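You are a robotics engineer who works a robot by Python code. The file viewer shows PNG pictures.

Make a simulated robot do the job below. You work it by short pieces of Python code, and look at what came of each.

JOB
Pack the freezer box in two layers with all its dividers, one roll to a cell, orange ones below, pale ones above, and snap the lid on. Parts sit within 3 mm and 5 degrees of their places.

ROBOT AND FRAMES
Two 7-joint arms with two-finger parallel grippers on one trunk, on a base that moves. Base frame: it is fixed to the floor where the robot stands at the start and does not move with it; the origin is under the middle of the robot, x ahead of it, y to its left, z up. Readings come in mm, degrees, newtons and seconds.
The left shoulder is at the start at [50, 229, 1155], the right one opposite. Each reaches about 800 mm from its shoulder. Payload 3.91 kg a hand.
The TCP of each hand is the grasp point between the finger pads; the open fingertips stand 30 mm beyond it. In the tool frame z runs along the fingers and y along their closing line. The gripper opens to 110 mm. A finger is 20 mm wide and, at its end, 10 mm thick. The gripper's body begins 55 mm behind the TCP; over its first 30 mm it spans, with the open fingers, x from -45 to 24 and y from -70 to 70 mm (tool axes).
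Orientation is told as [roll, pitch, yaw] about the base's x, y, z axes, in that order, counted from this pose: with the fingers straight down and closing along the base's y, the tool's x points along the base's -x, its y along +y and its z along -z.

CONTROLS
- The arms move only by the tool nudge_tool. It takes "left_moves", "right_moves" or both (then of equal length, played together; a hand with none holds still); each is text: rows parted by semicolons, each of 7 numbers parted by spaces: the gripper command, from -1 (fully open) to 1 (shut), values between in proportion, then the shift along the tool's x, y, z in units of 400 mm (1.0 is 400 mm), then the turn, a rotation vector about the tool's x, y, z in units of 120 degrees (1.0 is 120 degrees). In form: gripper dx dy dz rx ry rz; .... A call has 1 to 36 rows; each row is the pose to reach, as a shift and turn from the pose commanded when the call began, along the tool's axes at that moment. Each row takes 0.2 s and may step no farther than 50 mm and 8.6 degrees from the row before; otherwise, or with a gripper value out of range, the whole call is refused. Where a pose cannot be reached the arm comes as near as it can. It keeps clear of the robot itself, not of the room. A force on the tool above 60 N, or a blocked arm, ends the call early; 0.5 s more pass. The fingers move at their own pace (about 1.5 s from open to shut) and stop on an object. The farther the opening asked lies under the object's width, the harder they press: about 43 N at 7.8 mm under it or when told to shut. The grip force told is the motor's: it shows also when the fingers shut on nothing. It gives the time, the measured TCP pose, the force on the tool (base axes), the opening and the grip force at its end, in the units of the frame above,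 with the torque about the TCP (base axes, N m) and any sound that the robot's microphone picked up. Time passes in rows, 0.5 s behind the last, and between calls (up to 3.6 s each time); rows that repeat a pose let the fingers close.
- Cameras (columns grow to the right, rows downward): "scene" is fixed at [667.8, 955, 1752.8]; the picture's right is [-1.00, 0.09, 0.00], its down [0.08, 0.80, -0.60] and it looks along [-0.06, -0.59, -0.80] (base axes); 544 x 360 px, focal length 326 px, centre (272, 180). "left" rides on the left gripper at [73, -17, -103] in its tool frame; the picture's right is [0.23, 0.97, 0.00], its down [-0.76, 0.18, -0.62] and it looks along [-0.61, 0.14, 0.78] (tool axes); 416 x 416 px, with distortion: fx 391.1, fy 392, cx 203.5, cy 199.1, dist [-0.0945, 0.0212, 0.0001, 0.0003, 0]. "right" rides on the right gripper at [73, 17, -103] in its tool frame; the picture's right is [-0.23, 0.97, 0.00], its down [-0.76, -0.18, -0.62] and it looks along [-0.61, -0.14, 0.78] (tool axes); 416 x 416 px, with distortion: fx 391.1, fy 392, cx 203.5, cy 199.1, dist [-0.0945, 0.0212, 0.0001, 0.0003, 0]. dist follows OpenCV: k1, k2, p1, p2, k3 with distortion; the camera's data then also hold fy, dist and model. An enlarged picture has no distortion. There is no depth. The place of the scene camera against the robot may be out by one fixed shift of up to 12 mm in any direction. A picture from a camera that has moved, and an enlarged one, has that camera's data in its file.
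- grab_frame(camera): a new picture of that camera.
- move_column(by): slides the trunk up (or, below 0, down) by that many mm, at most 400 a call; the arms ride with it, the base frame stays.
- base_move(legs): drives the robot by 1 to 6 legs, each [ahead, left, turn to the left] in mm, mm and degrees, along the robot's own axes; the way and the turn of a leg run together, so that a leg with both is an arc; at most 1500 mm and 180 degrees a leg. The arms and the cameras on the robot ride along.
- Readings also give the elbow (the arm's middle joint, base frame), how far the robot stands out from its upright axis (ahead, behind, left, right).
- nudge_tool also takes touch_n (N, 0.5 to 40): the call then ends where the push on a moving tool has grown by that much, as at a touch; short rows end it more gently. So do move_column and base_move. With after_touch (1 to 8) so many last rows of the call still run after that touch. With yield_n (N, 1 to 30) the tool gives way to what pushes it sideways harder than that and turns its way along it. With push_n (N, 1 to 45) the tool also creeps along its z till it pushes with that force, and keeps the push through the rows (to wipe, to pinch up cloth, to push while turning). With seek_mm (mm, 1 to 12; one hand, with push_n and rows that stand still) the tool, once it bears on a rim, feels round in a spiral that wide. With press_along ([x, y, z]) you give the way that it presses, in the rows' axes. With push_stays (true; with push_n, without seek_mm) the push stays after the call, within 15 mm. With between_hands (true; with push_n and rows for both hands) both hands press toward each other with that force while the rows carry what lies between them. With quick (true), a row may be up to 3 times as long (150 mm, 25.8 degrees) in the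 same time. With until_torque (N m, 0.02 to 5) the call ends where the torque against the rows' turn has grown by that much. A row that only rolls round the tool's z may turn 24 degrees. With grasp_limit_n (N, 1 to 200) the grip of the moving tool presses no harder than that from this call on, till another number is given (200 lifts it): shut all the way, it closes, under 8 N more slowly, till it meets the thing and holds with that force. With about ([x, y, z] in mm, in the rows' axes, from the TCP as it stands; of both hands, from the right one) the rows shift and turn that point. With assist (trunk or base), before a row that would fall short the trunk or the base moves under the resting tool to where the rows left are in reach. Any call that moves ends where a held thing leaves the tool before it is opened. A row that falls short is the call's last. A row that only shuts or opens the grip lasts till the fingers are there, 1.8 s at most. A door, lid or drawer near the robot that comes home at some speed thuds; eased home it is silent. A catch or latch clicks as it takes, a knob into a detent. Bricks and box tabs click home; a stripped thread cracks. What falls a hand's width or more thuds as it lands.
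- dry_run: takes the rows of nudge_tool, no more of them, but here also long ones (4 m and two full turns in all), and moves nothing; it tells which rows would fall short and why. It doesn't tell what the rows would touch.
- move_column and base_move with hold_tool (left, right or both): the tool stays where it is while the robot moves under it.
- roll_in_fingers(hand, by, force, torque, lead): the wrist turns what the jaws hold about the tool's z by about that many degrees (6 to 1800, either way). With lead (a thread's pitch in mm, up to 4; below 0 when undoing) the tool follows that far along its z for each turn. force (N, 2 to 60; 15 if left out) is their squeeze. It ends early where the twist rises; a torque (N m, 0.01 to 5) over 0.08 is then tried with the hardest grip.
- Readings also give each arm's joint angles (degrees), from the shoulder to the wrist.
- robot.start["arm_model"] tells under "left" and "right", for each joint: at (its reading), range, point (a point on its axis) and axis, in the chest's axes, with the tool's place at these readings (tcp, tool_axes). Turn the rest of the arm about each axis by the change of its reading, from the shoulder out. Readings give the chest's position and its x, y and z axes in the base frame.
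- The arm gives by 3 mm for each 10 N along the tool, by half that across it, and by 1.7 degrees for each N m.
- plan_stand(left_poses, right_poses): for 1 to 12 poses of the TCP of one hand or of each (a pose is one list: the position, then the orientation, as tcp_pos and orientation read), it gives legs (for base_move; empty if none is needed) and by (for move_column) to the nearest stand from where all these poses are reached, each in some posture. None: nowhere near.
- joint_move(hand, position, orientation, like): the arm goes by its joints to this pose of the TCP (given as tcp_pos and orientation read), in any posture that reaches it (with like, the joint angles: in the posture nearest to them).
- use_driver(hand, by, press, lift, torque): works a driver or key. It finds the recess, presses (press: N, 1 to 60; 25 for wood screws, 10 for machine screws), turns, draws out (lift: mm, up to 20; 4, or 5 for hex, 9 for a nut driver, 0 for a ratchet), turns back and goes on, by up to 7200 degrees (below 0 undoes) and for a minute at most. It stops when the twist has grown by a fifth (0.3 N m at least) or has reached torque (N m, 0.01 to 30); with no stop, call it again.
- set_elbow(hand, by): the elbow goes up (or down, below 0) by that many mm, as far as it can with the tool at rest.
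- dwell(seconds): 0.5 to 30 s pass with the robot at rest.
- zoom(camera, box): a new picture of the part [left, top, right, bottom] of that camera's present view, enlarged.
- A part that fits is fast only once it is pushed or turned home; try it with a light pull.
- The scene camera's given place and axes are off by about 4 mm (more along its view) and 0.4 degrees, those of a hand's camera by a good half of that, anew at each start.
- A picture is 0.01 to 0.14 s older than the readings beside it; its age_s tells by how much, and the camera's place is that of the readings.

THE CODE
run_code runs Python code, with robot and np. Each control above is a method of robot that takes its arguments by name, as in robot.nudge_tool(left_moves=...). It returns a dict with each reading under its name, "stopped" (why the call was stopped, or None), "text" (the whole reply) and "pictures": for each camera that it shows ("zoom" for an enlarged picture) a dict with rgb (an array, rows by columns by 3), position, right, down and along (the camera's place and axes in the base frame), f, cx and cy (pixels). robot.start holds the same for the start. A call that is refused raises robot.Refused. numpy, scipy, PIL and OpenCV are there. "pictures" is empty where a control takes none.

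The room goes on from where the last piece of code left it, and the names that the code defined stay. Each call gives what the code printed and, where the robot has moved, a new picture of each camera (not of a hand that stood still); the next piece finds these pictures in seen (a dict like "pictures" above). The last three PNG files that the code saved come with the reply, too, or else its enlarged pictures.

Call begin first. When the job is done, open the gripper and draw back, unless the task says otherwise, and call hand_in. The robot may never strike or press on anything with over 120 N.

Request:
begin()

```text
The code runs in /workdir/runs/start0.
time: 0.0
left_tcp_pos: [332.5, 434.7, 1202.9]
left_orientation: [0.1, 0.0, 0.0]
left_force: [0.6, -0.4, -0.1]
left_wrist_torque: [0.0, -0.01, 0.0]
left_width: 110.2
left_grip_force: 0.2
left_joint angles: [6.4, 117.0, 16.2, 100.2, 121.7, -105.5, 17.0]
left_elbow: [52.8, 503.2, 1302.8]
right_tcp_pos: [411.3, 60.8, 1195.4]
right_orientation: [0.0, -0.1, 0.0]
right_force: [-0.1, 1.4, -0.2]
right_wrist_torque: [0.02, -0.02, 0.01]
right_width: 109.9
right_grip_force: 0.1
right_joint angles: [109.7, -0.9, -71.8, 71.9, -75.6, 112.3, -101.2]
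right_elbow: [338.4, -205.7, 1267.0]
trunk travel left (down, up): [-375.0, 128.0]
robot x, y, heading: [-1.1, 1.4, -0.2]
stands out: [457.0, 295.0, 571.0, 295.0]
chest position: [0.5, -0.6, 1154.8]
chest axes: [[1.0, 0.0, 0.0], [0.0, 1.0, 0.0], [0.0, 0.0, 1.0]]
at 0 s; pictures: scene, right, left
```

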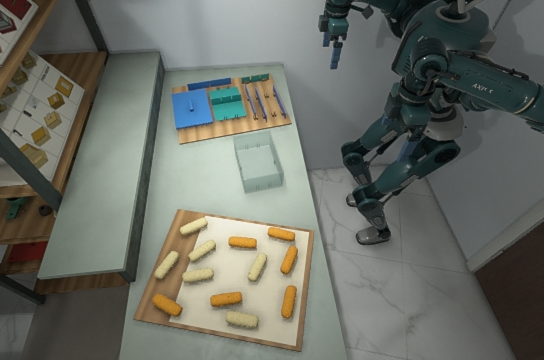

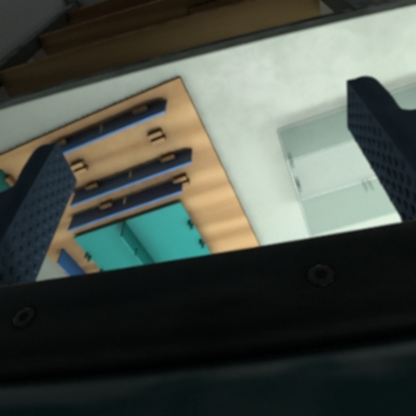

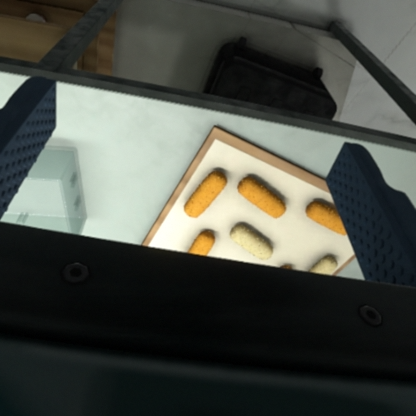

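```python
print(robot.start.keys())
for k,v in robot.start['pictures'].items():
    print(k,{a:b for a,b in v.items() if a!='rgb'})
print(robot.start['arm_model'])
from PIL import Image
def save(p,name):
    Image.fromarray(p['rgb']).save(name)
z1=robot.zoom(camera='scene',box=[160,60,300,150])
z2=robot.zoom(camera='scene',box=[215,120,305,200])
z3=robot.zoom(camera='scene',box=[125,195,325,360])
print(z1['text'])
for i,z in enumerate([z1,z2,z3]):
    p=z['pictures']['zoom'];print(p['rgb'].shape,{a:b for a,b in p.items() if a!='rgb'})
    save(p,f'z{i}.png')
```

```text
dict_keys(['stopped', 'text', 'time', 'left_tcp_pos', 'left_orientation', 'left_force', 'left_wrist_torque', 'left_width', 'left_grip_force', 'left_joint angles', 'left_elbow', 'right_tcp_pos', 'right_orientation', 'right_force', 'right_wrist_torque', 'right_width', 'right_grip_force', 'right_joint angles', 'right_elbow', 'trunk travel left (down, up)', 'robot x, y, heading', 'stands out', 'chest position', 'chest axes', 'pictures', 'arm_model'])
scene {'position': array([ 667.8,  955. , 1752.8]), 'right': array([-0.9956,  0.0936,  0.    ]), 'down': array([ 0.0751,  0.799 , -0.5966]), 'along': array([-0.0559, -0.594 , -0.8025]), 'f': 326.4, 'cx': 272.0, 'cy': 180.0, 'age_s': 0.085}
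right {'position': array([ 339.1,   79.7, 1296.9]), 'right': array([ 0.2268,  0.9739, -0.0013]), 'down': array([ 0.7611, -0.1764,  0.6242]), 'along': array([ 0.6077, -0.1426, -0.7813]), 'f': 391.1, 'cx': 203.5, 'cy': 199.1, 'fy': 392.0, 'dist': array([-0.0945,  0.0212,  0.0001,  0.0003,  0.    ]), 'model': 'radial', 'age_s': 0.036}
left {'position': array([ 258.8,  417.3, 1305.8]), 'right': array([-0.2278,  0.9737,  0.0012]), 'down': array([0.7611, 0.1773, 0.6239]), 'along': array([ 0.6073,  0.143 , -0.7816]), 'f': 391.1, 'cx': 203.5, 'cy': 199.1, 'fy': 392.0, 'dist': array([-0.0945,  0.0212,  0.0001,  0.0003,  0.    ]), 'model': 'radial', 'age_s': 0.035}
{'left': {'at': [6.37, 117.02, 16.16, 100.21, 121.74, -105.5, 17.03], 'range': [[-66.0, 170.0], [-23.0, 147.0], [-147.0, 147.0], [2.0, 144.0], [-164.0, 164.0], [-115.0, 115.0], [-172.0, 172.0]], 'point': [[50.0, 164.6, 0.0], [50.0, 229.0, 0.0], [45.3, 311.8, 42.0], [52.9, 502.6, 147.0], [143.7, 492.6, 182.8], [331.6, 435.0, 237.4], [331.6, 435.0, 182.4]], 'axis': [[0.0, -1.0, 0.0], [0.9938, 0.0, 0.1109], [0.0504, -0.8909, -0.4515], [0.3715, 0.4363, -0.8195], [-0.9213, 0.2823, -0.2673], [-0.293, -0.9561, 0.0001], [0.0, 0.0001, 1.0]], 'slides': [False, False, False, False, False, False, False], 'tcp': [331.6, 435.0, 47.4], 'tool_axes': [[-1.0, 0.0001, 0.0], [0.0001, 1.0, -0.0001], [0.0, -0.0001, -1.0]]}, 'right': {'at': [109.75, -0.89, -71.82, 71.87, -75.6, 112.33, -101.23], 'range': [[-66.0, 170.0], [-23.0, 147.0], [-147.0, 147.0], [2.0, 144.0], [-164.0, 164.0], [-115.0, 115.0], [-172.0, 172.0]], 'point': [[50.0, -164.6, 0.0], [50.0, -229.0, 0.0], [137.5, -227.6, 31.4], [339.3, -205.2, 110.5], [375.2, -123.7, 151.5], [411.8, 61.5, 229.0], [411.9, 61.5, 174.0]], 'axis': [[0.0, -1.0, 0.0], [0.3379, 0.0, -0.9412], [0.9411,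 0.0156, 0.3378], [-0.3164, -0.312, 0.8958], [0.1794, 0.9076, 0.3795], [-0.9809, 0.1944, -0.0011], [0.001, -0.0007, -1.0]], 'slides': [False, False, False, False, False, False, False], 'tcp': [412.0, 61.4, 39.0], 'tool_axes': [[-1.0, -0.0004, -0.001], [-0.0004, 1.0, -0.0007], [0.001, -0.0007, -1.0]]}}
3.89 times; it has an f, cx and cy of its own
(360, 544, 3) {'position': array([ 667.8,  955. , 1752.8]), 'right': array([-0.9956,  0.0936,  0.    ]), 'down': array([ 0.0751,  0.799 , -0.5966]), 'along': array([-0.0559, -0.594 , -0.8025]), 'f': 1268.2, 'cx': 435.2, 'cy': 471.4, 'age_s': 0.085}
(360, 544, 3) {'position': array([ 667.8,  955. , 1752.8]), 'right': array([-0.9956,  0.0936,  0.    ]), 'down': array([ 0.0751,  0.799 , -0.5966]), 'along': array([-0.0559, -0.594 , -0.8025]), 'f': 1468.7, 'cx': 326.0, 'cy': 270.0, 'age_s': 0.085}
(360, 544, 3) {'position': array([ 667.8,  955. , 1752.8]), 'right': array([-0.9956,  0.0936,  0.    ]), 'down': array([ 0.0751,  0.799 , -0.5966]), 'along': array([-0.0559, -0.594 , -0.8025]), 'f': 712.1, 'cx': 374.5, 'cy': -32.7, 'age_s': 0.085}
at 0 s; pictures: z0.png, z1.png, z2.png
```

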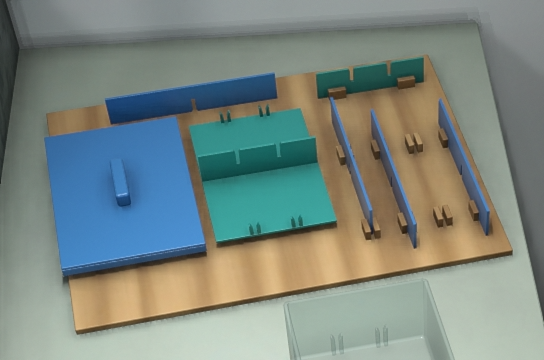

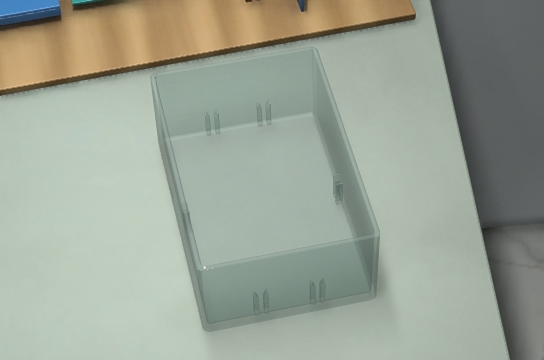

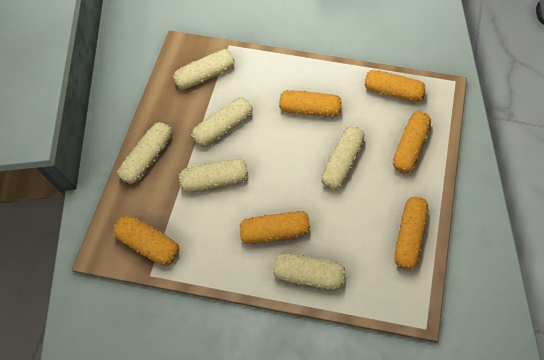

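```python
import cv2, numpy as np
from scipy.spatial.transform import Rotation as Rot
np.set_printoptions(precision=2,suppress=True,linewidth=150)
def Kd(p):
    K=np.array([[p['f'],0,p['cx']],[0,p.get('fy',p['f']),p['cy']],[0,0,1.]])
    d=np.array(p['dist'],float) if 'dist' in p else np.zeros(5)
    return K,d
def Rc(p):
    M=np.array([p['right'],p['down'],p['along']],float).T
    U,S,Vt=np.linalg.svd(M);return U@Vt
def ray(p,uv):
    K,d=Kd(p)
    n=cv2.undistortPoints(np.array([[uv]],float),K,d)[0,0]
    v=Rc(p)@np.array([n[0],n[1],1.]);return np.array(p['position'],float),v/np.linalg.norm(v)
def onz(p,uv,z):
    o,v=ray(p,uv);return o+v*(z-o[2])/v[2]
def proj(p,X):
    X=np.atleast_2d(np.array(X,float));K,d=Kd(p)
    Y=(X-p['position'])@Rc(p)
    return cv2.projectPoints(Y.reshape(-1,1,3),np.zeros(3),np.zeros(3),K,d)[0][:,0]
def tri(*obs):
    A=np.zeros((3,3));b=np.zeros(3);rs=[ray(p,uv) for p,uv in obs]
    for o,v in rs:
        M=np.eye(3)-np.outer(v,v);A+=M;b+=M@o
    X=np.linalg.solve(A,b)
    return X,np.array([np.linalg.norm(np.cross(X-o,v)) for o,v in rs])
P0=robot.start['pictures']
print(tri((P0['scene'],(314,231)),(P0['left'],(215,126))))
print(tri((P0['scene'],(291,124)),(P0['right'],(180,76))))
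Z0=[z['pictures']['zoom'] for z in (z1,z2,z3)]
print(tri((Z0[1],(316,47)),(P0['right'],(277,127))))
print(tri((Z0[1],(378,234)),(P0['left'],(77,148))))
```

```text
(array([493.73, 489.61, 843.07]), array([1.38, 1.38]))
(array([502.9 ,  11.94, 842.64]), array([0.25, 0.25]))
(array([583.23, 106.16, 895.09]), array([15.61, 15.61]))
(array([557.18, 304.64, 885.88]), array([19.2, 19.2]))
at 0 s; pictures: none, as the robot has not moved
```

```python
R0=np.diag([-1.,1,-1])
def RofO(o): return Rot.from_euler('xyz',o,degrees=True).as_matrix()@R0
def OofR(R): return Rot.from_matrix(R@R0.T).as_euler('xyz',degrees=True)
S=dict(robot.start)
G={'left':-1.0,'right':-1.0}
def upd(r):
    for k,v in r.items():
        if k not in('pictures',): S[k]=v
    return r
def pose(h): return np.array(S[h+'_tcp_pos'],float),RofO(S[h+'_orientation'])
def gw(w): return float(np.clip(1-2*w/110.,-1,1))
def mkrows(h,wps,step=40,ang=7,hold=1,g=None,start=None):
    p0,Rr=pose(h) if start is None else start
    rows=[];pc,Rc_=p0,Rr
    g=G[h] if g is None else g
    for (p,R) in wps:
        p=np.array(p,float)
        rv=Rot.from_matrix(Rc_.T@R).as_rotvec()
        n=max(1,int(np.ceil(max(np.linalg.norm(p-pc)/step,np.degrees(np.linalg.norm(rv))/ang))))
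        for i in range(1,n+1):
            pi=pc+(p-pc)*i/n;Ri=Rc_@Rot.from_rotvec(rv*i/n).as_matrix()
            d=Rr.T@(pi-p0)/400;r=np.degrees(Rot.from_matrix(Rr.T@Ri).as_rotvec())/120
            rows.append([g,*d,*r])
        pc,Rc_=p,R
    rows+= [rows[-1]]*hold
    return rows
def txt(rows): return '; '.join(' '.join(f'{x:.5f}' for x in r) for r in rows)
def st(h):
    print(f"[{S['time']}] {h} pos",np.array(S[h+'_tcp_pos']),'ori',np.array(S[h+'_orientation']),'F',np.array(S[h+'_force']),'T',np.array(S[h+'_wrist_torque']),'w',S[h+'_width'],'gf',S[h+'_grip_force'],'stop:',S['stopped'])
def go(h,p,o=None,step=40,ang=7,hold=1,w=None,quiet=False,**kw):
    R=pose(h)[1] if o is None else (RofO(o) if np.ndim(o)==1 else o)
    if w is not None: G[h]=gw(w)
    rows=mkrows(h,[(p,R)],step,ang,hold)
    assert len(rows)<=36,len(rows)
    r=upd(robot.nudge_tool(**{h+'_moves':txt(rows)},**kw))
    if not quiet: st(h)
    return r
def dry(h,wps):
    rows=mkrows(h,[(p,RofO(o)) for p,o in wps],step=100,ang=30,hold=0)
    r=robot.dry_run(**{h+'_moves':txt(rows)});print(r['text'])
    return r
for n,p,uv,z in [('box',Z0[1],(152,73),915),('box',Z0[1],(316,47),915),('box',Z0[1],(378,234),915),('box',Z0[1],(201,268),915),('boxbot',Z0[1],(205,330),832),('boxbot',Z0[1],(376,296),832),
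   ('lidhandle',Z0[0],(120,178),875),('tray',Z0[0],(257,150),880),('green',Z0[0],(370,65),875),('b0',Z0[0],(191,87),875),('b1',Z0[0],(351,158),875),('b2',Z0[0],(393,165),875),('b3',Z0[0],(464,153),875),
   ('board',Z0[0],(47,113),843),('board',Z0[0],(428,55),843),('board',Z0[0],(512,250),843),('board',Z0[0],(76,329),843),
   ('rb',Z0[2],(170,31),843),('rb',Z0[2],(466,77),843),('rb',Z0[2],(438,340),843),('rb',Z0[2],(73,270),843)]:
    print(n,onz(p,uv,z))
print(tri((Z0[1],(205,330)),(P0['left'],(87,215))))
print(tri((Z0[1],(376,296)),(P0['left'],(77,148))))
print(tri((Z0[1],(378,234)),(P0['left'],(54,148))))
```

```text
box [728.1  129.07 915.  ]
box [596.61 112.47 915.  ]
box [568.95 306.08 915.  ]
box [697.86 324.8  915.  ]
boxbot [700.34 321.31 832.  ]
boxbot [567.65 301.94 832.  ]
lidhandle [ 897.92 -104.59  875.  ]
tray [ 754.89 -129.95  880.  ]
green [ 626.51 -272.47  875.  ]
b0 [ 827.45 -251.11  875.  ]
b1 [ 656.64 -113.85  875.  ]
b2 [613.28 -98.49 875.  ]
b3 [ 536.9  -110.73  875.  ]
board [ 994.54 -262.7   843.  ]
board [ 555.5  -330.11  843.  ]
board [499.38   6.83 843.  ]
board [937.06  76.51 843.  ]
rb [919.47 370.99 843.  ]
rb [492.61 488.23 843.  ]
rb [581.83 818.32 843.  ]
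rb [1010.3   701.74  843.  ]
(array([699.19, 327.11, 836.79]), array([2.27, 2.27]))
(array([569.02, 311.06, 844.78]), array([0.05, 0.05]))
(array([561.52, 281.95, 873.76]), array([6.87, 6.87]))
at 0 s; pictures: none, as the robot has not moved
```

```python
sc=P0['scene']
for uv in [(283,64),(300,145),(345,358),(165,69),(120,358)]: print(uv,onz(sc,uv,832))
for uv in [(390,238),(347,201),(356,238)]: print(uv,onz(sc,uv,20))
for uv in [(343,150),(355,195)]: print(uv,onz(sc,uv,450))
for uv in [(160,54),(125,272)]: print(uv,onz(sc,uv,900),onz(sc,uv,950))
print(robot.plan_stand(right_poses=[[898,-105,870,0,0,8],[827,-251,870,0,0,8],[648,218,870,0,0,8],[537,-110,870,0,0,98]])['text'])
print(robot.plan_stand(left_poses=[[900,450,860,0,0,8],[900,700,860,0,0,8],[648,218,870,0,0,8],[600,700,870,0,0,8]])['text'])
save(robot.zoom(camera='scene',box=[272,0,544,270])['pictures']['zoom'],'a.png')
save(robot.zoom(camera='scene',box=[0,0,272,270])['pictures']['zoom'],'b.png')
```

```text
(283, 64) [ 486.73 -409.16  832.  ]
(300, 145) [481.61 117.61 832.  ]
(345, 358) [473.84 842.88 832.  ]
(165, 69) [1043.97 -421.52  832.  ]
(120, 358) [1034.14  790.2   832.  ]
(390, 238) [-99.79 157.43  20.  ]
(347, 201) [  91.21 -118.77   20.  ]
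(356, 238) [ 98.01 138.83  20.  ]
(343, 150) [ 181.05 -172.5   450.  ]
(355, 195) [188.09 117.57 450.  ]
(160, 54) [1050.47 -437.81  900.  ] [1028.03 -356.15  950.  ]
(125, 272) [1031.24  593.96  900.  ] [1009.93  615.13  950.  ]
legs: [[150.0, -75.0, 0.0], [0.0, 0.0, 60.0]]
by: 100.0
legs: [[150.0, 450.0, 0.0], [0.0, 0.0, -60.0]]
by: -100.0
at 0 s; pictures: scene, a.png, b.png
```

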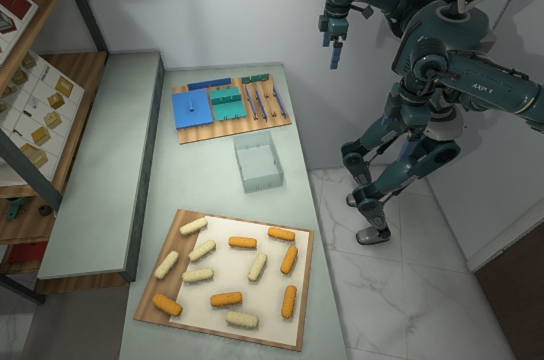

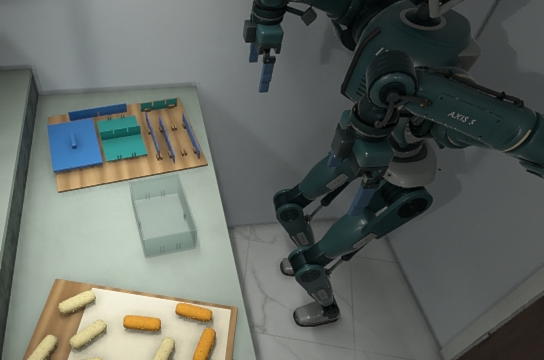

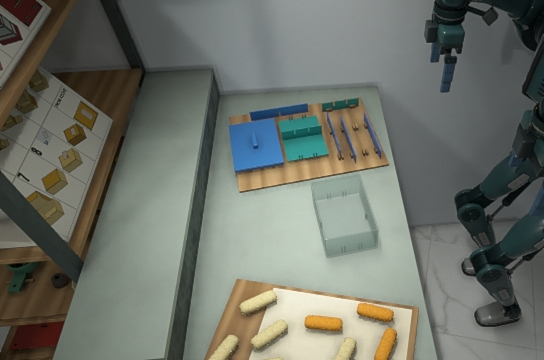

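```python
for uv in [(310,168),(335,166),(420,175),(470,265)]: print(uv,onz(sc,uv,0))
save(robot.zoom(camera='scene',box=[0,40,110,190])['pictures']['zoom'],'a.png')
save(robot.zoom(camera='scene',box=[230,66,300,126])['pictures']['zoom'],'b.png')
save(robot.zoom(camera='scene',box=[165,72,255,132])['pictures']['zoom'],'c.png')
```

```text
(310, 168) [ 275.86 -420.31    0.  ]
(335, 166) [ 100.94 -421.66    0.  ]
(420, 175) [-455.55 -290.59    0.  ]
(470, 265) [-503.81  352.71   -0.  ]
at 0 s; pictures: a.png, b.png, c.png
```

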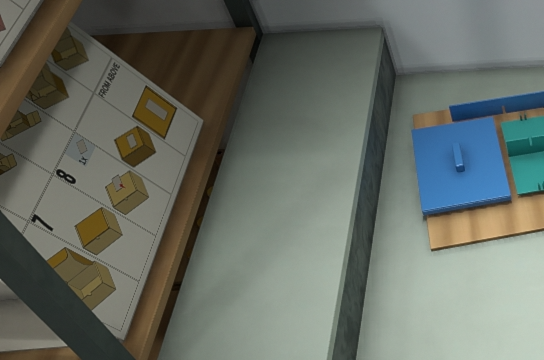

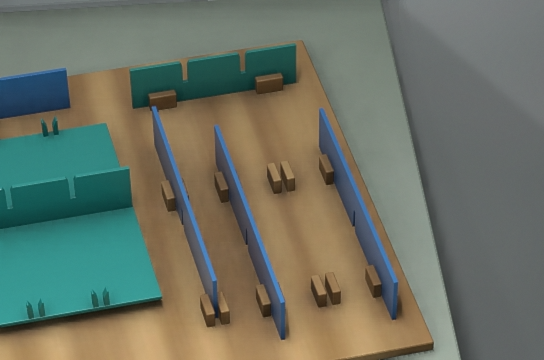

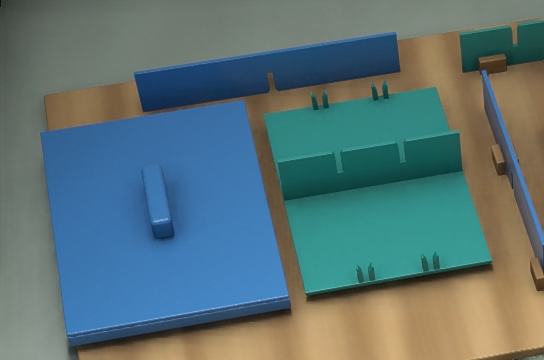

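```python
import time
L=P0['left']
for uv in [(338,28),(230,45),(320,68),(112,5),(108,70),(220,0)]: print(uv,onz(L,uv,0),onz(L,uv,150))
o,v=ray(L,(410,95));print(o+v*(500-o[0])/v[0])
o,v=ray(L,(55,62));print(o+v*(500-o[0])/v[0])
for uv in [(10,62),(200,102),(400,145)]: print(onz(L,uv,832))
def enh(p,gamma=0.5,s=2):
    im=(255*(p['rgb']/255.)**gamma).astype(np.uint8)
    return cv2.resize(im,None,fx=s,fy=s,interpolation=cv2.INTER_CUBIC)
Image.fromarray(np.vstack([enh(P0['left'])[:400],enh(P0['right'])[:400]])).save('a.png')
```

```text
(338, 28) [485.97 919.16   0.  ] [459.88 861.51 150.  ]
(230, 45) [623.57 593.68   0.  ] [581.67 573.42 150.  ]
(320, 68) [625.05 914.09   0.  ] [582.98 857.02 150.  ]
(112, 5) [584.54 201.4    0.  ] [547.12 226.21 150.  ]
(108, 70) [798.   209.02   0.  ] [736.06 232.95 150.  ]
(220, 0) [496.31 526.76   0.  ] [469.02 514.19 150.  ]
[500.   967.38 468.36]
[500.   246.24 732.16]
[469.51 219.81 832.  ]
[471.02 462.84 832.  ]
[467.11 755.02 832.  ]
at 0 s; pictures: a.png
```

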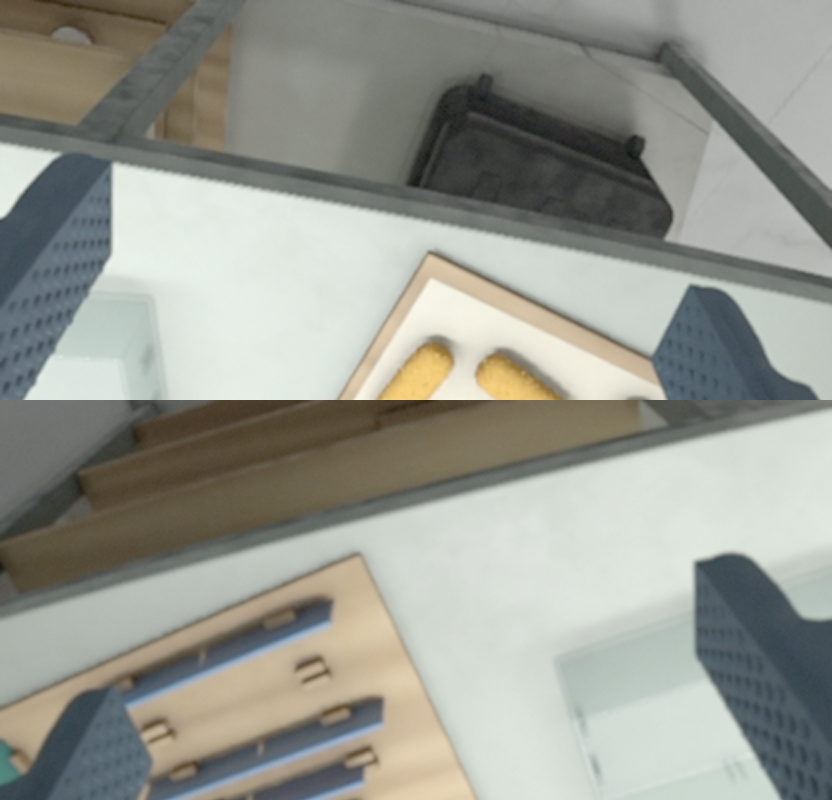

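```python
for uv,y in [((346,194),130),((346,194),170),((342,150),-130),((342,150),-170)]:
    o,v=ray(sc,uv);print(o+v*(y-o[1])/v[1])
r=upd(robot.move_column(by=50));print(r['text'])
r=upd(robot.base_move(legs=[[60,80,0],[0,0,50]]));print(r['text'])
```

```text
[241.33 130.   484.13]
[262.01 170.   545.64]
[ 204.72 -130.    499.66]
[ 187.65 -170.    453.46]
time: 1.2
left_tcp_pos: [330.8, 434.9, 1251.6]
left_orientation: [0.1, 0.0, 0.0]
left_force: [-0.1, -0.5, 0.5]
left_wrist_torque: [-0.02, 0.0, -0.01]
left_width: 110.2
left_grip_force: 0.0
left_joint angles: [6.2, 117.4, 16.4, 99.8, 122.0, -105.7, 16.8]
left_elbow: [49.8, 502.7, 1352.1]
right_tcp_pos: [412.2, 61.7, 1244.0]
right_orientation: [0.0, 0.0, 0.0]
right_force: [-0.7, 0.3, -0.1]
right_wrist_torque: [0.0, 0.03, -0.02]
right_width: 109.9
right_grip_force: 0.1
right_joint angles: [109.9, -1.0, -71.6, 71.4, -75.6, 112.6, -101.4]
right_elbow: [340.4, -204.3, 1312.8]
trunk travel left (down, up): [-425.0, 78.0]
robot x, y, heading: [-1.1, 1.4, -0.2]
stands out: [457.0, 295.0, 570.0, 295.0]
chest position: [0.6, 0.4, 1202.3]
chest axes: [[1.0, 0.0, -0.0001], [0.0, 1.0, -0.0001], [0.0001, 0.0001, 1.0]]
time: 4.7
left_tcp_pos: [-61.9, 611.0, 1252.3]
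left_orientation: [-0.1, -0.1, 50.1]
left_force: [-1.3, -0.5, 0.0]
left_wrist_torque: [0.01, -0.01, -0.02]
left_width: 110.2
left_grip_force: 0.0
left_joint angles: [6.3, 117.3, 16.4, 99.8, 122.0, -105.7, 16.8]
left_elbow: [-289.7, 440.2, 1350.8]
right_tcp_pos: [276.3, 433.6, 1243.6]
right_orientation: [-0.1, -0.1, 50.3]
right_force: [-0.6, 0.2, -0.3]
right_wrist_torque: [0.0, -0.02, 0.01]
right_width: 109.9
right_grip_force: 0.1
right_joint angles: [110.0, -1.1, -71.6, 71.4, -75.6, 112.7, -101.4]
right_elbow: [434.5, 207.5, 1313.2]
trunk travel left (down, up): [-422.0, 81.0]
robot x, y, heading: [62.5, 78.7, 50.4]
stands out: [457.0, 295.0, 570.0, 295.0]
chest position: [61.1, 77.7, 1202.8]
chest axes: [[0.6403, 0.7682, 0.0002], [-0.7682, 0.6403, -0.0004], [-0.0004, 0.0001, 1.0]]
at 5 s; pictures: scene, right, left
```

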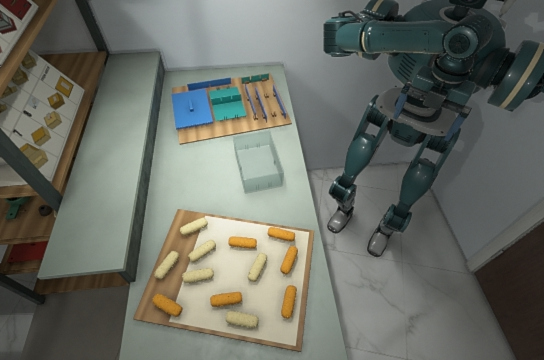

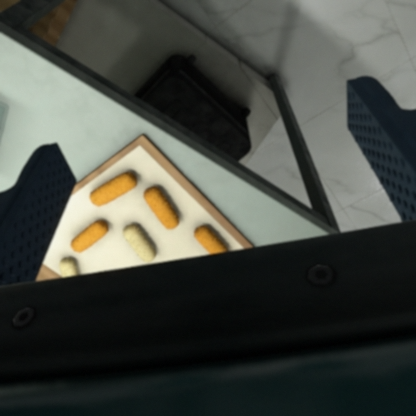

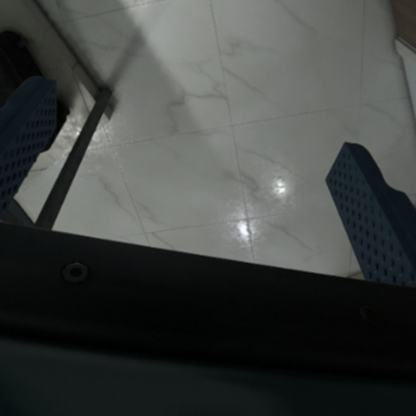

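```python
r=upd(robot.base_move(legs=[[64,-77,0]]));print(r['text'])
dry('right',[((520,230,1100),(0,0,8))])
```

```text
time: 6.3
left_tcp_pos: [38.0, 611.8, 1251.8]
left_orientation: [0.0, 0.0, 50.1]
left_force: [-0.2, -0.3, -0.4]
left_wrist_torque: [-0.03, 0.03, 0.0]
left_width: 110.2
left_grip_force: 0.0
left_joint angles: [6.2, 117.4, 16.4, 99.8, 122.0, -105.7, 16.8]
left_elbow: [-191.2, 439.3, 1348.5]
right_tcp_pos: [376.5, 435.1, 1243.4]
right_orientation: [0.0, 0.0, 50.3]
right_force: [-0.5, -0.4, -0.3]
right_wrist_torque: [0.0, -0.01, -0.03]
right_width: 109.9
right_grip_force: 0.1
right_joint angles: [110.0, -1.1, -71.6, 71.4, -75.6, 112.7, -101.4]
right_elbow: [530.5, 208.8, 1312.7]
trunk travel left (down, up): [-422.0, 81.0]
robot x, y, heading: [158.6, 77.3, 50.4]
stands out: [457.0, 295.0, 569.0, 295.0]
chest position: [160.5, 78.2, 1202.5]
chest axes: [[0.6404, 0.768, -0.0004], [-0.768, 0.6404, 0.0004], [0.0005, 0.0, 1.0]]
every row is in reach
at 6 s; pictures: scene, right, left
```

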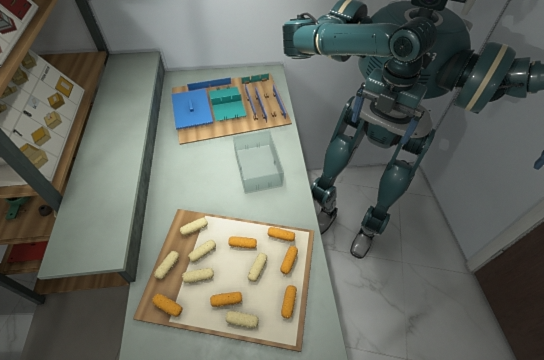

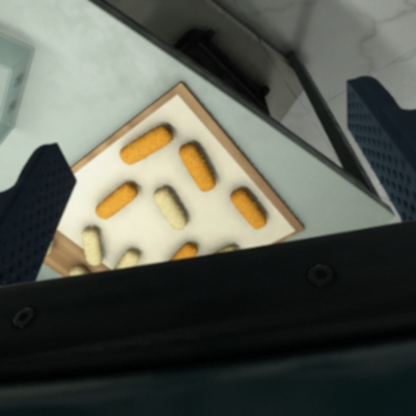

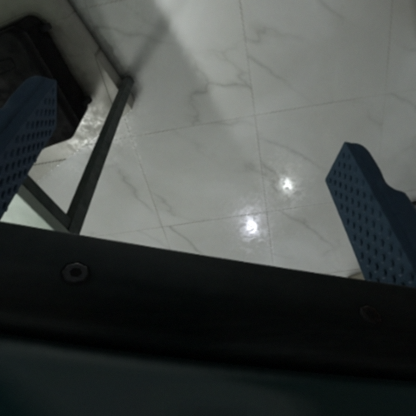

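```python
CMD={}
def sync(h): CMD[h]=pose(h)
sync('left');sync('right')
LOG=[]
def path(h,wps,step=40,ang=7,hold=1,w=None,quiet=False,alpha=0.2,**kw):
    if w is not None: G[h]=gw(w)
    W=[(np.array(p,float),CMD[h][1] if o is None else (RofO(o) if np.ndim(o)==1 else o)) for p,o in wps]
    rows=mkrows(h,W,step,ang,hold,start=CMD[h])
    assert len(rows)<=36,len(rows)
    r=upd(robot.nudge_tool(**{h+'_moves':txt(rows)},**kw))
    pm,Rm=pose(h);pt,Rt=W[-1]
    e=pm-pt;er=Rot.from_matrix(Rm@Rt.T).as_rotvec()
    if r['stopped'] or np.linalg.norm(e)>6 or np.degrees(np.linalg.norm(er))>2:
        if r['stopped'] is None: print('OFF',e,np.degrees(er)); print(r['text'])
        CMD[h]=(pm,Rm)
    else:
        CMD[h]=(pt+alpha*e,Rot.from_rotvec(alpha*er).as_matrix()@Rt)
    LOG.append((h,pt,e,np.degrees(er)))
    if not quiet: st(h);print('   err',e,np.degrees(er),'elbow',S[h+'_elbow'],'chestz',S['chest position'][2])
    snd=[l for l in r['text'].split('\n') if 'sound' in l.lower() or 'heard' in l.lower()]
    if snd: print(snd)
    return r
def go(h,p,o=None,**kw): return path(h,[(p,o)],**kw)
def mosaic(cam,k=3,rows=(0,280),cols=(0,416)):
    # pinhole mosaic of enlarged tiles
    s=416/k; tiles=[]
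    ys=np.arange(rows[0],rows[1]-1,s*0.92); xs=np.arange(cols[0],cols[1]-1,s*0.92)
    xs=sorted(set(min(x,max(cols[1]-s,0)) for x in xs)); ys=sorted(set(min(y,max(rows[1]-s,0)) for y in ys))
    for y in ys:
        for x in xs:
            tiles.append(robot.zoom(camera=cam,box=[float(x),float(y),float(x+s),float(y+s)])['pictures']['zoom'])
    return tiles
r=go('right',(588,200,1020),(0,0,8))
z=robot.zoom(camera='right',box=[60,0,340,280]);p=z['pictures']['zoom'];print(z['text'],{a:b for a,b in p.items() if a!='rgb'},p['rgb'].shape)
```

```text
[8.9] right pos [ 587.   199.2 1017.7] ori [0.3 0.  7.8] F [ 0.3  0.2 -0.4] T [ 0.   -0.04  0.  ] w 109.9 gf 0.0 stop: None
   err [-1.  -0.8 -2.3] [ 0.3   0.04 -0.2 ] elbow [672.7, -90.0, 1215.8] chestz 1201.3
1.43 times; it has an f, cx and cy of its own {'position': array([ 512.2,  206.3, 1121.4]), 'right': array([0.09, 1.  , 0.  ]), 'down': array([ 0.78, -0.07,  0.62]), 'along': array([ 0.62, -0.05, -0.78]), 'f': 560.5, 'cx': 213.3, 'cy': 296.9, 'age_s': 0.031} (416, 416, 3)
at 9 s; pictures: scene, right, 020_zoom.png
```

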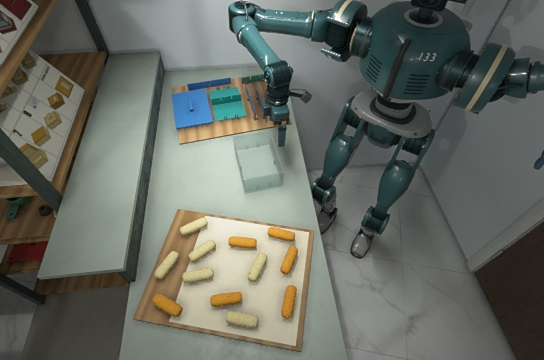

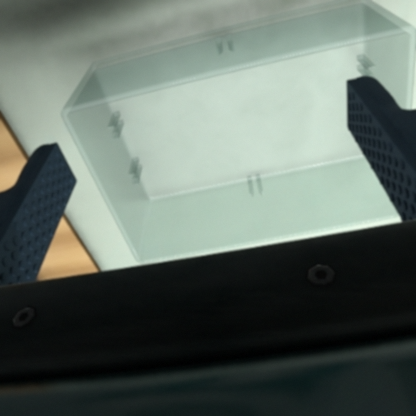

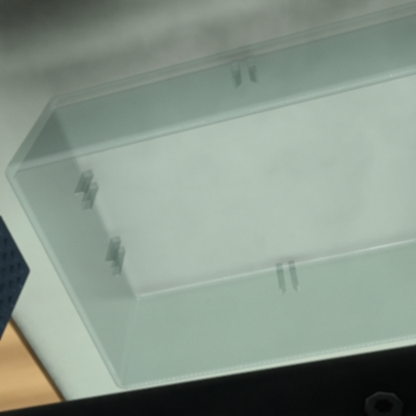

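```python
VIEWS={}
def shot(cam,k=3,rows=(0,280),cols=(0,416),name=None):
    tiles=mosaic(cam,k,rows,cols)
    f=391.1*k
    # canvas extents in normalised coords
    ex=np.array([[(0-t['cx'])/t['f'],(0-t['cy'])/t['f'],(415-t['cx'])/t['f'],(415-t['cy'])/t['f']] for t in tiles])
    x0,y0=ex[:,0].min(),ex[:,1].min();x1,y1=ex[:,2].max(),ex[:,3].max()
    W,H=int((x1-x0)*f),int((y1-y0)*f);cx,cy=-x0*f,-y0*f
    acc=np.zeros((H,W,3));wt=np.zeros((H,W))
    ww=np.minimum(np.arange(416)+.5,415.5-np.arange(416));ww=np.minimum(np.minimum.outer(ww,ww),12).astype(np.float32)
    for t in tiles:
        s=f/t['f']
        # given cx,cy taken with pixel centres at +0.5
        M=np.array([[s,0,cx-s*(t['cx']-0.5)],[0,s,cy-s*(t['cy']-0.5)]])
        w_=cv2.warpAffine(ww,M,(W,H),flags=cv2.INTER_LINEAR)
        acc+=cv2.warpAffine(t['rgb'].astype(np.float32),M,(W,H),flags=cv2.INTER_CUBIC,borderMode=cv2.BORDER_REPLICATE)*w_[...,None];wt+=w_
    t=tiles[0]
    v=dict(rgb=np.clip(acc/np.maximum(wt,1e-6)[...,None],0,255).astype(np.uint8),f=f,cx=cx,cy=cy,position=t['position'],right=t['right'],down=t['down'],along=t['along'],
           cam=cam,meas=pose(cam),cmd=CMD[cam],width=S[cam+'_width'],raw=dict(position=t['position'],right=t['right'],down=t['down'],along=t['along']))
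    if name: VIEWS[name]=v
    return v
t0=time.time();v=shot('right',name='b0');print(time.time()-t0,v['rgb'].shape,v['cx'],v['cy'])
save(v,'a.png')
r=robot.dwell(seconds=0.5);print(r['time'],r['right_tcp_pos'])
```

```text
8.381940841674805 (880, 1311, 3) 641.6886704462328 628.3958222385456
9.4 [587.1, 199.3, 1017.9]
at 9 s; pictures: scene, a.png
```

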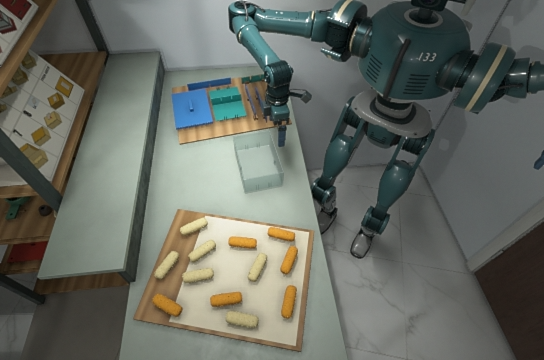

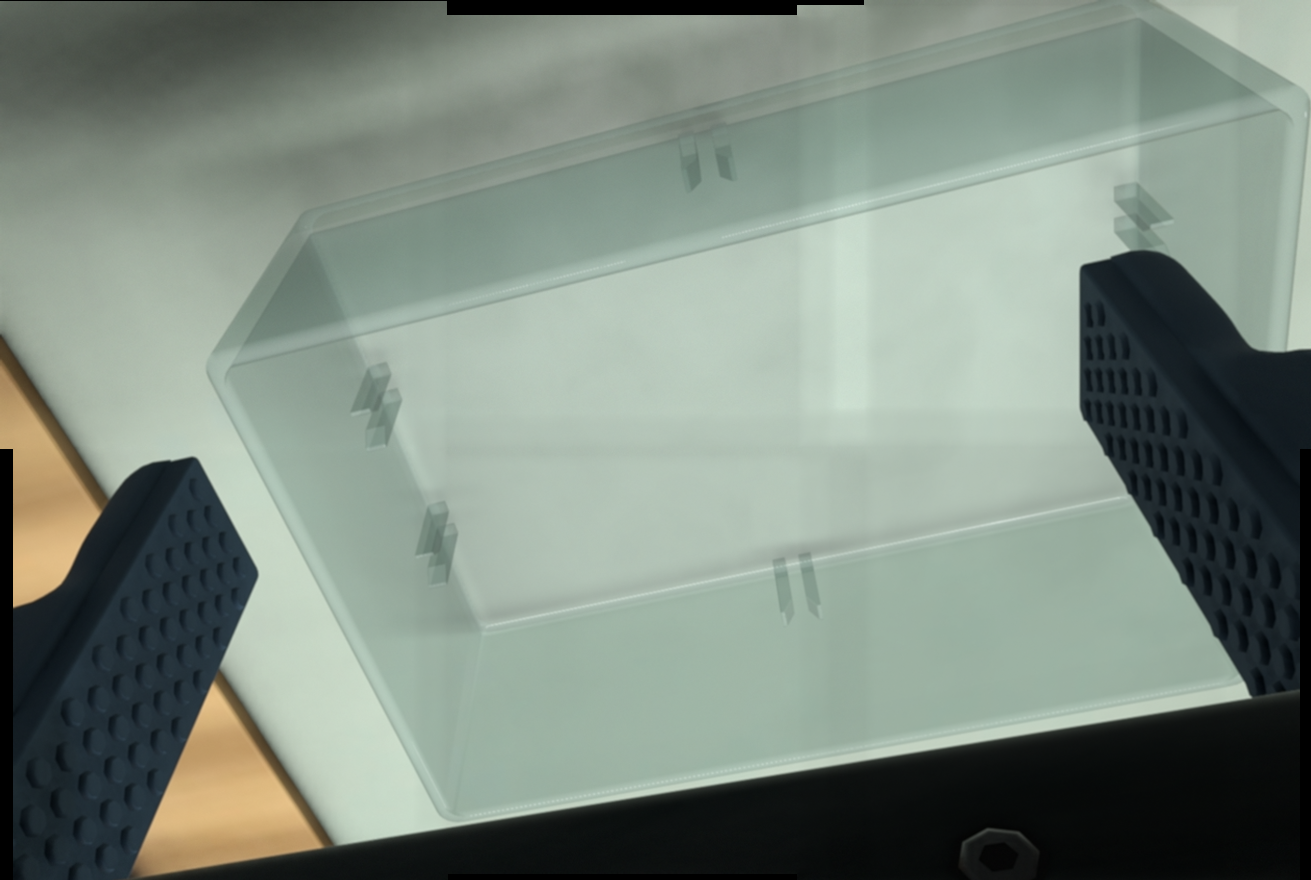

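```python
def shot(cam,k=3,rows=(0,280),cols=(0,416),name=None):
    tiles=mosaic(cam,k,rows,cols)
    f=391.1*k
    ex=np.array([[(0-t['cx'])/t['f'],(0-t['cy'])/t['f'],(415-t['cx'])/t['f'],(415-t['cy'])/t['f']] for t in tiles])
    x0,y0=ex[:,0].min(),ex[:,1].min();x1,y1=ex[:,2].max(),ex[:,3].max()
    W,H=int((x1-x0)*f),int((y1-y0)*f);cx,cy=-x0*f,-y0*f
    ww=np.minimum(np.arange(416)+.5,415.5-np.arange(416));ww=np.minimum(np.minimum.outer(ww,ww),12).astype(np.float32)
    ims=[];ws=[]
    for t in tiles:
        s=f/t['f']
        M=np.array([[s,0,cx-s*(t['cx']-0.5)],[0,s,cy-s*(t['cy']-0.5)]])
        ws.append(cv2.warpAffine(ww,M,(W,H),flags=cv2.INTER_LINEAR))
        ims.append(cv2.warpAffine(t['rgb'].astype(np.float32),M,(W,H),flags=cv2.INTER_CUBIC,borderMode=cv2.BORDER_REPLICATE))
    n=len(tiles);A=[np.ones(n)*0.3];b=[np.zeros(3)]
    for i in range(n):
        for j in range(i+1,n):
            m=(ws[i]>1)&(ws[j]>1)
            if m.sum()>300:
                a=np.zeros(n);a[i]=1;a[j]=-1;q=min(1,m.sum()/5000)
                A.append(a*q);b.append(q*np.log((ims[j][m].mean(0)+1)/(ims[i][m].mean(0)+1)))
    g=np.exp(np.linalg.lstsq(np.array(A),np.array(b),rcond=None)[0])
    acc=sum(im*g[i]*ws[i][...,None] for i,im in enumerate(ims));wt=sum(ws)
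    t=tiles[0]
    v=dict(rgb=np.clip(acc/np.maximum(wt,1e-6)[...,None],0,255).astype(np.uint8),f=f,cx=cx,cy=cy,position=t['position'],right=t['right'],down=t['down'],along=t['along'],
           cam=cam,meas=pose(cam),cmd=CMD[cam],width=S[cam+'_width'],raw=dict(position=t['position'],right=t['right'],down=t['down'],along=t['along']))
    if name: VIEWS[name]=v
    return v
print(S['right_joint angles'])
def viewpose(T,yaw,z,off=28):
    # TCP pose from which the point T lies `off` degrees from the vertical
    h=z+103-T[2]; d=h*np.tan(np.radians(off))-73
    c,s=np.cos(np.radians(yaw)),np.sin(np.radians(yaw))
    return np.array([T[0]-d*c,T[1]-d*s,z])
for yaw in (98,-82,150,-130):
    p=viewpose((648,218,860),yaw,1030);print(p);dry('right',[(p,(0,0,yaw))])
```

```text
[97.2, 65.0, -96.7, 125.5, -87.7, 87.9, -77.3]
[ 658.04  146.55 1030.  ]
right hand would fall short: row 4 (row 4: joint 7 at its end (1 is at the shoulder); short by 11.0 mm and 11.0 degrees; another posture of the arm reaches the last pose; with assist the robot looks for a place from which the rows are in reach)
[ 637.96  289.45 1030.  ]
every row is in reach
[ 710.49  181.92 1030.  ]
right hand would fall short: row 3, 4, 5 (row 3: joint 7 at its end (1 is at the shoulder); short by 5.0 mm and 5.0 degrees; another posture of the arm reaches the last pose; with assist the robot looks for a place from which the rows are in reach)
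[ 694.38  273.28 1030.  ]
every row is in reach
at 9 s; pictures: scene
```

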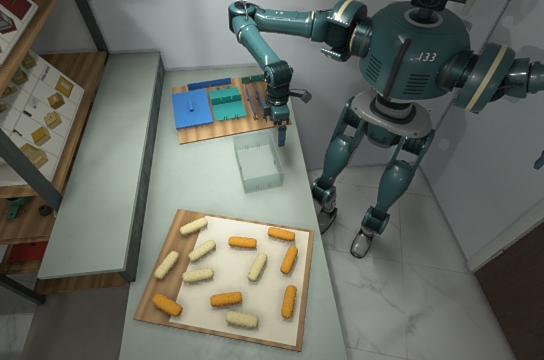

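```python
go('right',viewpose((648,225,865),-82,1040),(0,0,-82),hold=2)
save(shot('right',name='b1'),'a.png')
go('right',viewpose((648,218,860),-172,1040),(0,0,-172),hold=2)
save(shot('right',name='b2'),'b.png')
print(S['right_joint angles'])
```

```text
[12.4] right pos [ 637.8  299.1 1039.9] ori [ -0.3  -0.1 -81.9] F [1.2 0.6 0.4] T [-0.04  0.02 -0.01] w 109.9 gf 0.0 stop: None
   err [ 0.21  0.01 -0.1 ] [-0.14  0.28  0.1 ] elbow [674.5, 1.0, 1229.6] chestz 1197.5
[15.6] right pos [ 725.8  226.9 1041.7] ori [   0.     0.2 -172.2] F [0.  0.1 0.5] T [-0.02 -0.01  0.05] w 109.9 gf 0.1 stop: None
   err [ 1.08 -1.88  1.7 ] [ 0.03 -0.2  -0.2 ] elbow [672.6, -70.4, 1225.8] chestz 1197.8
[100.2, 61.0, -97.4, 95.5, -85.2, 91.0, 76.6]
at 16 s; pictures: scene, right, a.png, b.png
```

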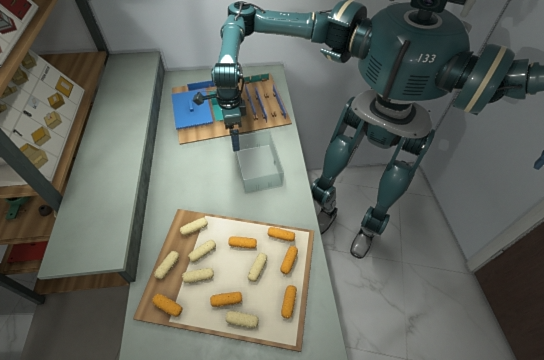

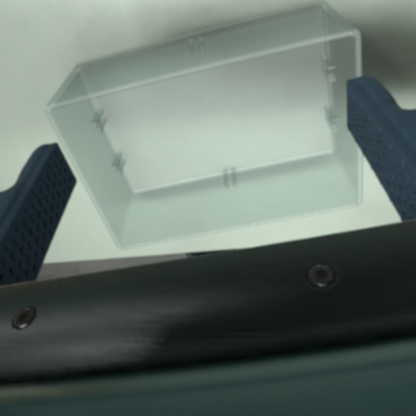

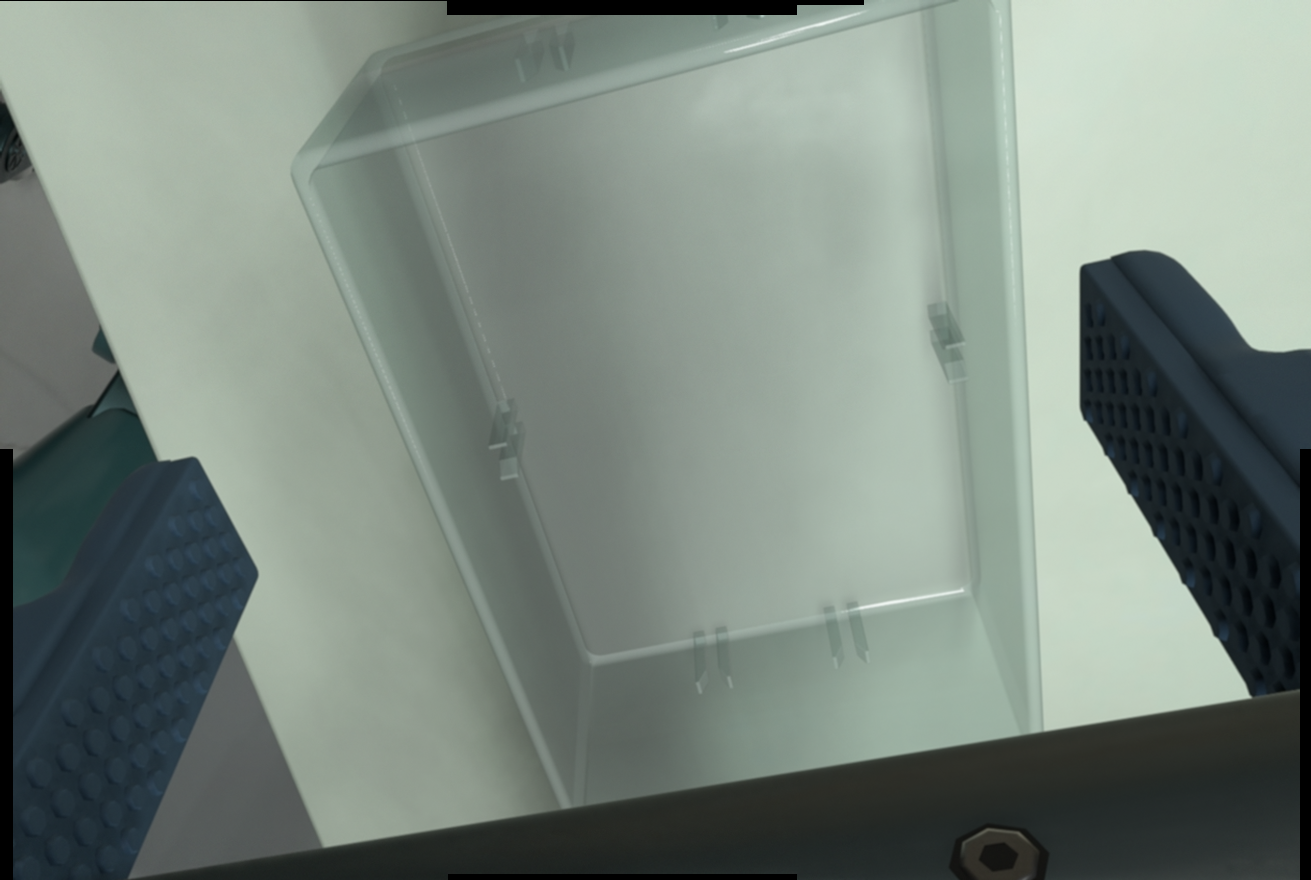

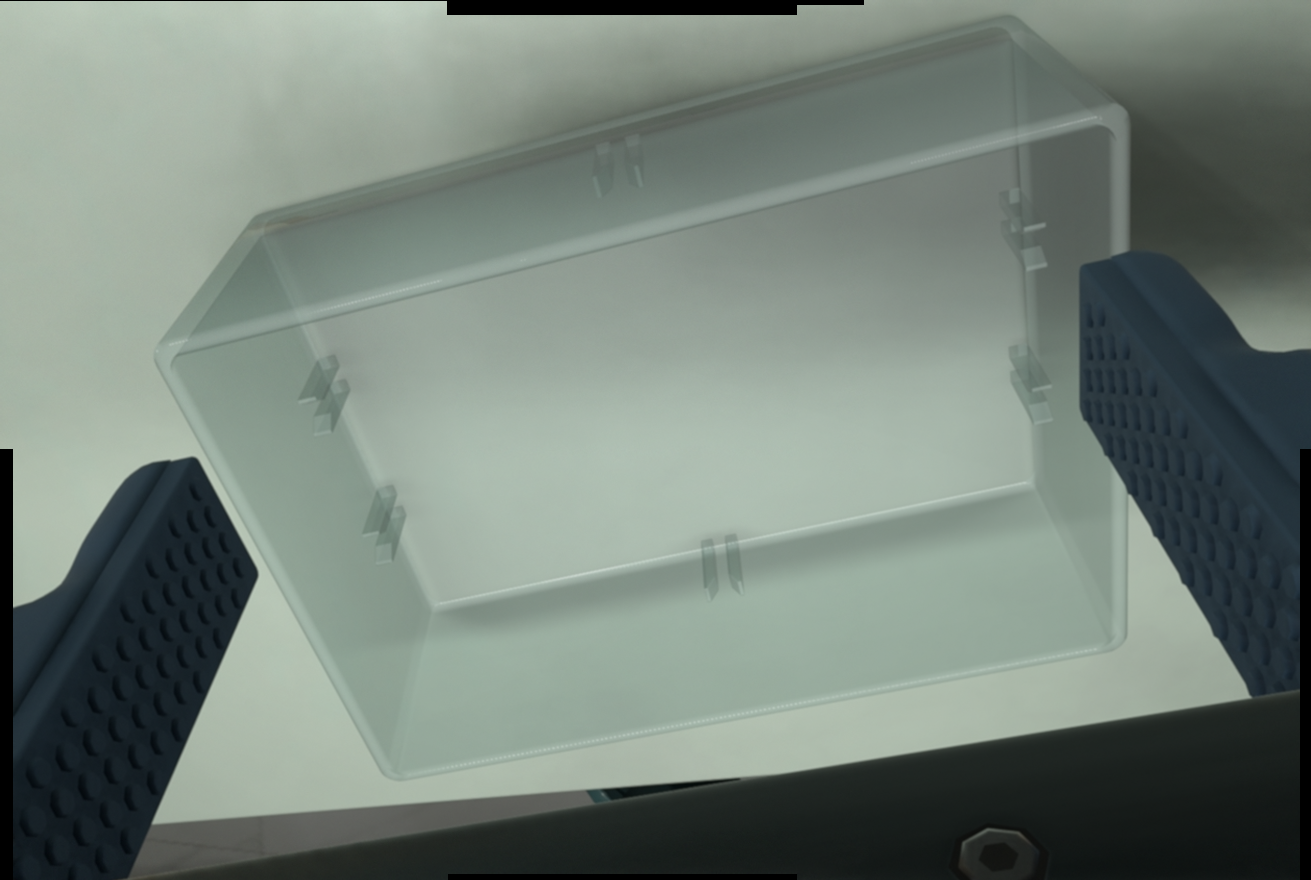

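```python
go('right',viewpose((620,-120,855),-172,1040),(0,0,-172),hold=2)
save(shot('right',name='d0'),'a.png');print(S['right_joint angles'])
go('right',viewpose((620,-130,855),-82,1060),(0,0,-82),hold=2)
save(shot('right',name='d1'),'b.png');print(S['right_joint angles'])
```

```text
[17.9] right pos [ 698.4 -111.6 1038.6] ori [   0.     0.2 -172.1] F [0.2 0.5 0.1] T [0.   0.02 0.01] w 109.9 gf 0.1 stop: None
   err [-0.95 -2.75 -1.4 ] [ 0.03 -0.2  -0.1 ] elbow [485.5, -317.5, 1178.4] chestz 1194.3
[96.9, 122.2, -86.9, 119.8, -88.8, 99.4, 39.8]
[20.9] right pos [ 606.9  -42.3 1061.4] ori [  0.   -0.2 -81.9] F [ 0.2  0.9 -0.7] T [-0.01  0.01  0.  ] w 109.9 gf 0.1 stop: None
   err [-0.47 -2.18  1.4 ] [-0.2  -0.03  0.1 ] elbow [493.0, -314.8, 1198.3] chestz 1198.7
[91.9, 119.9, -77.8, 140.4, -80.1, 99.6, -26.8]
at 21 s; pictures: scene, right, a.png, b.png
```

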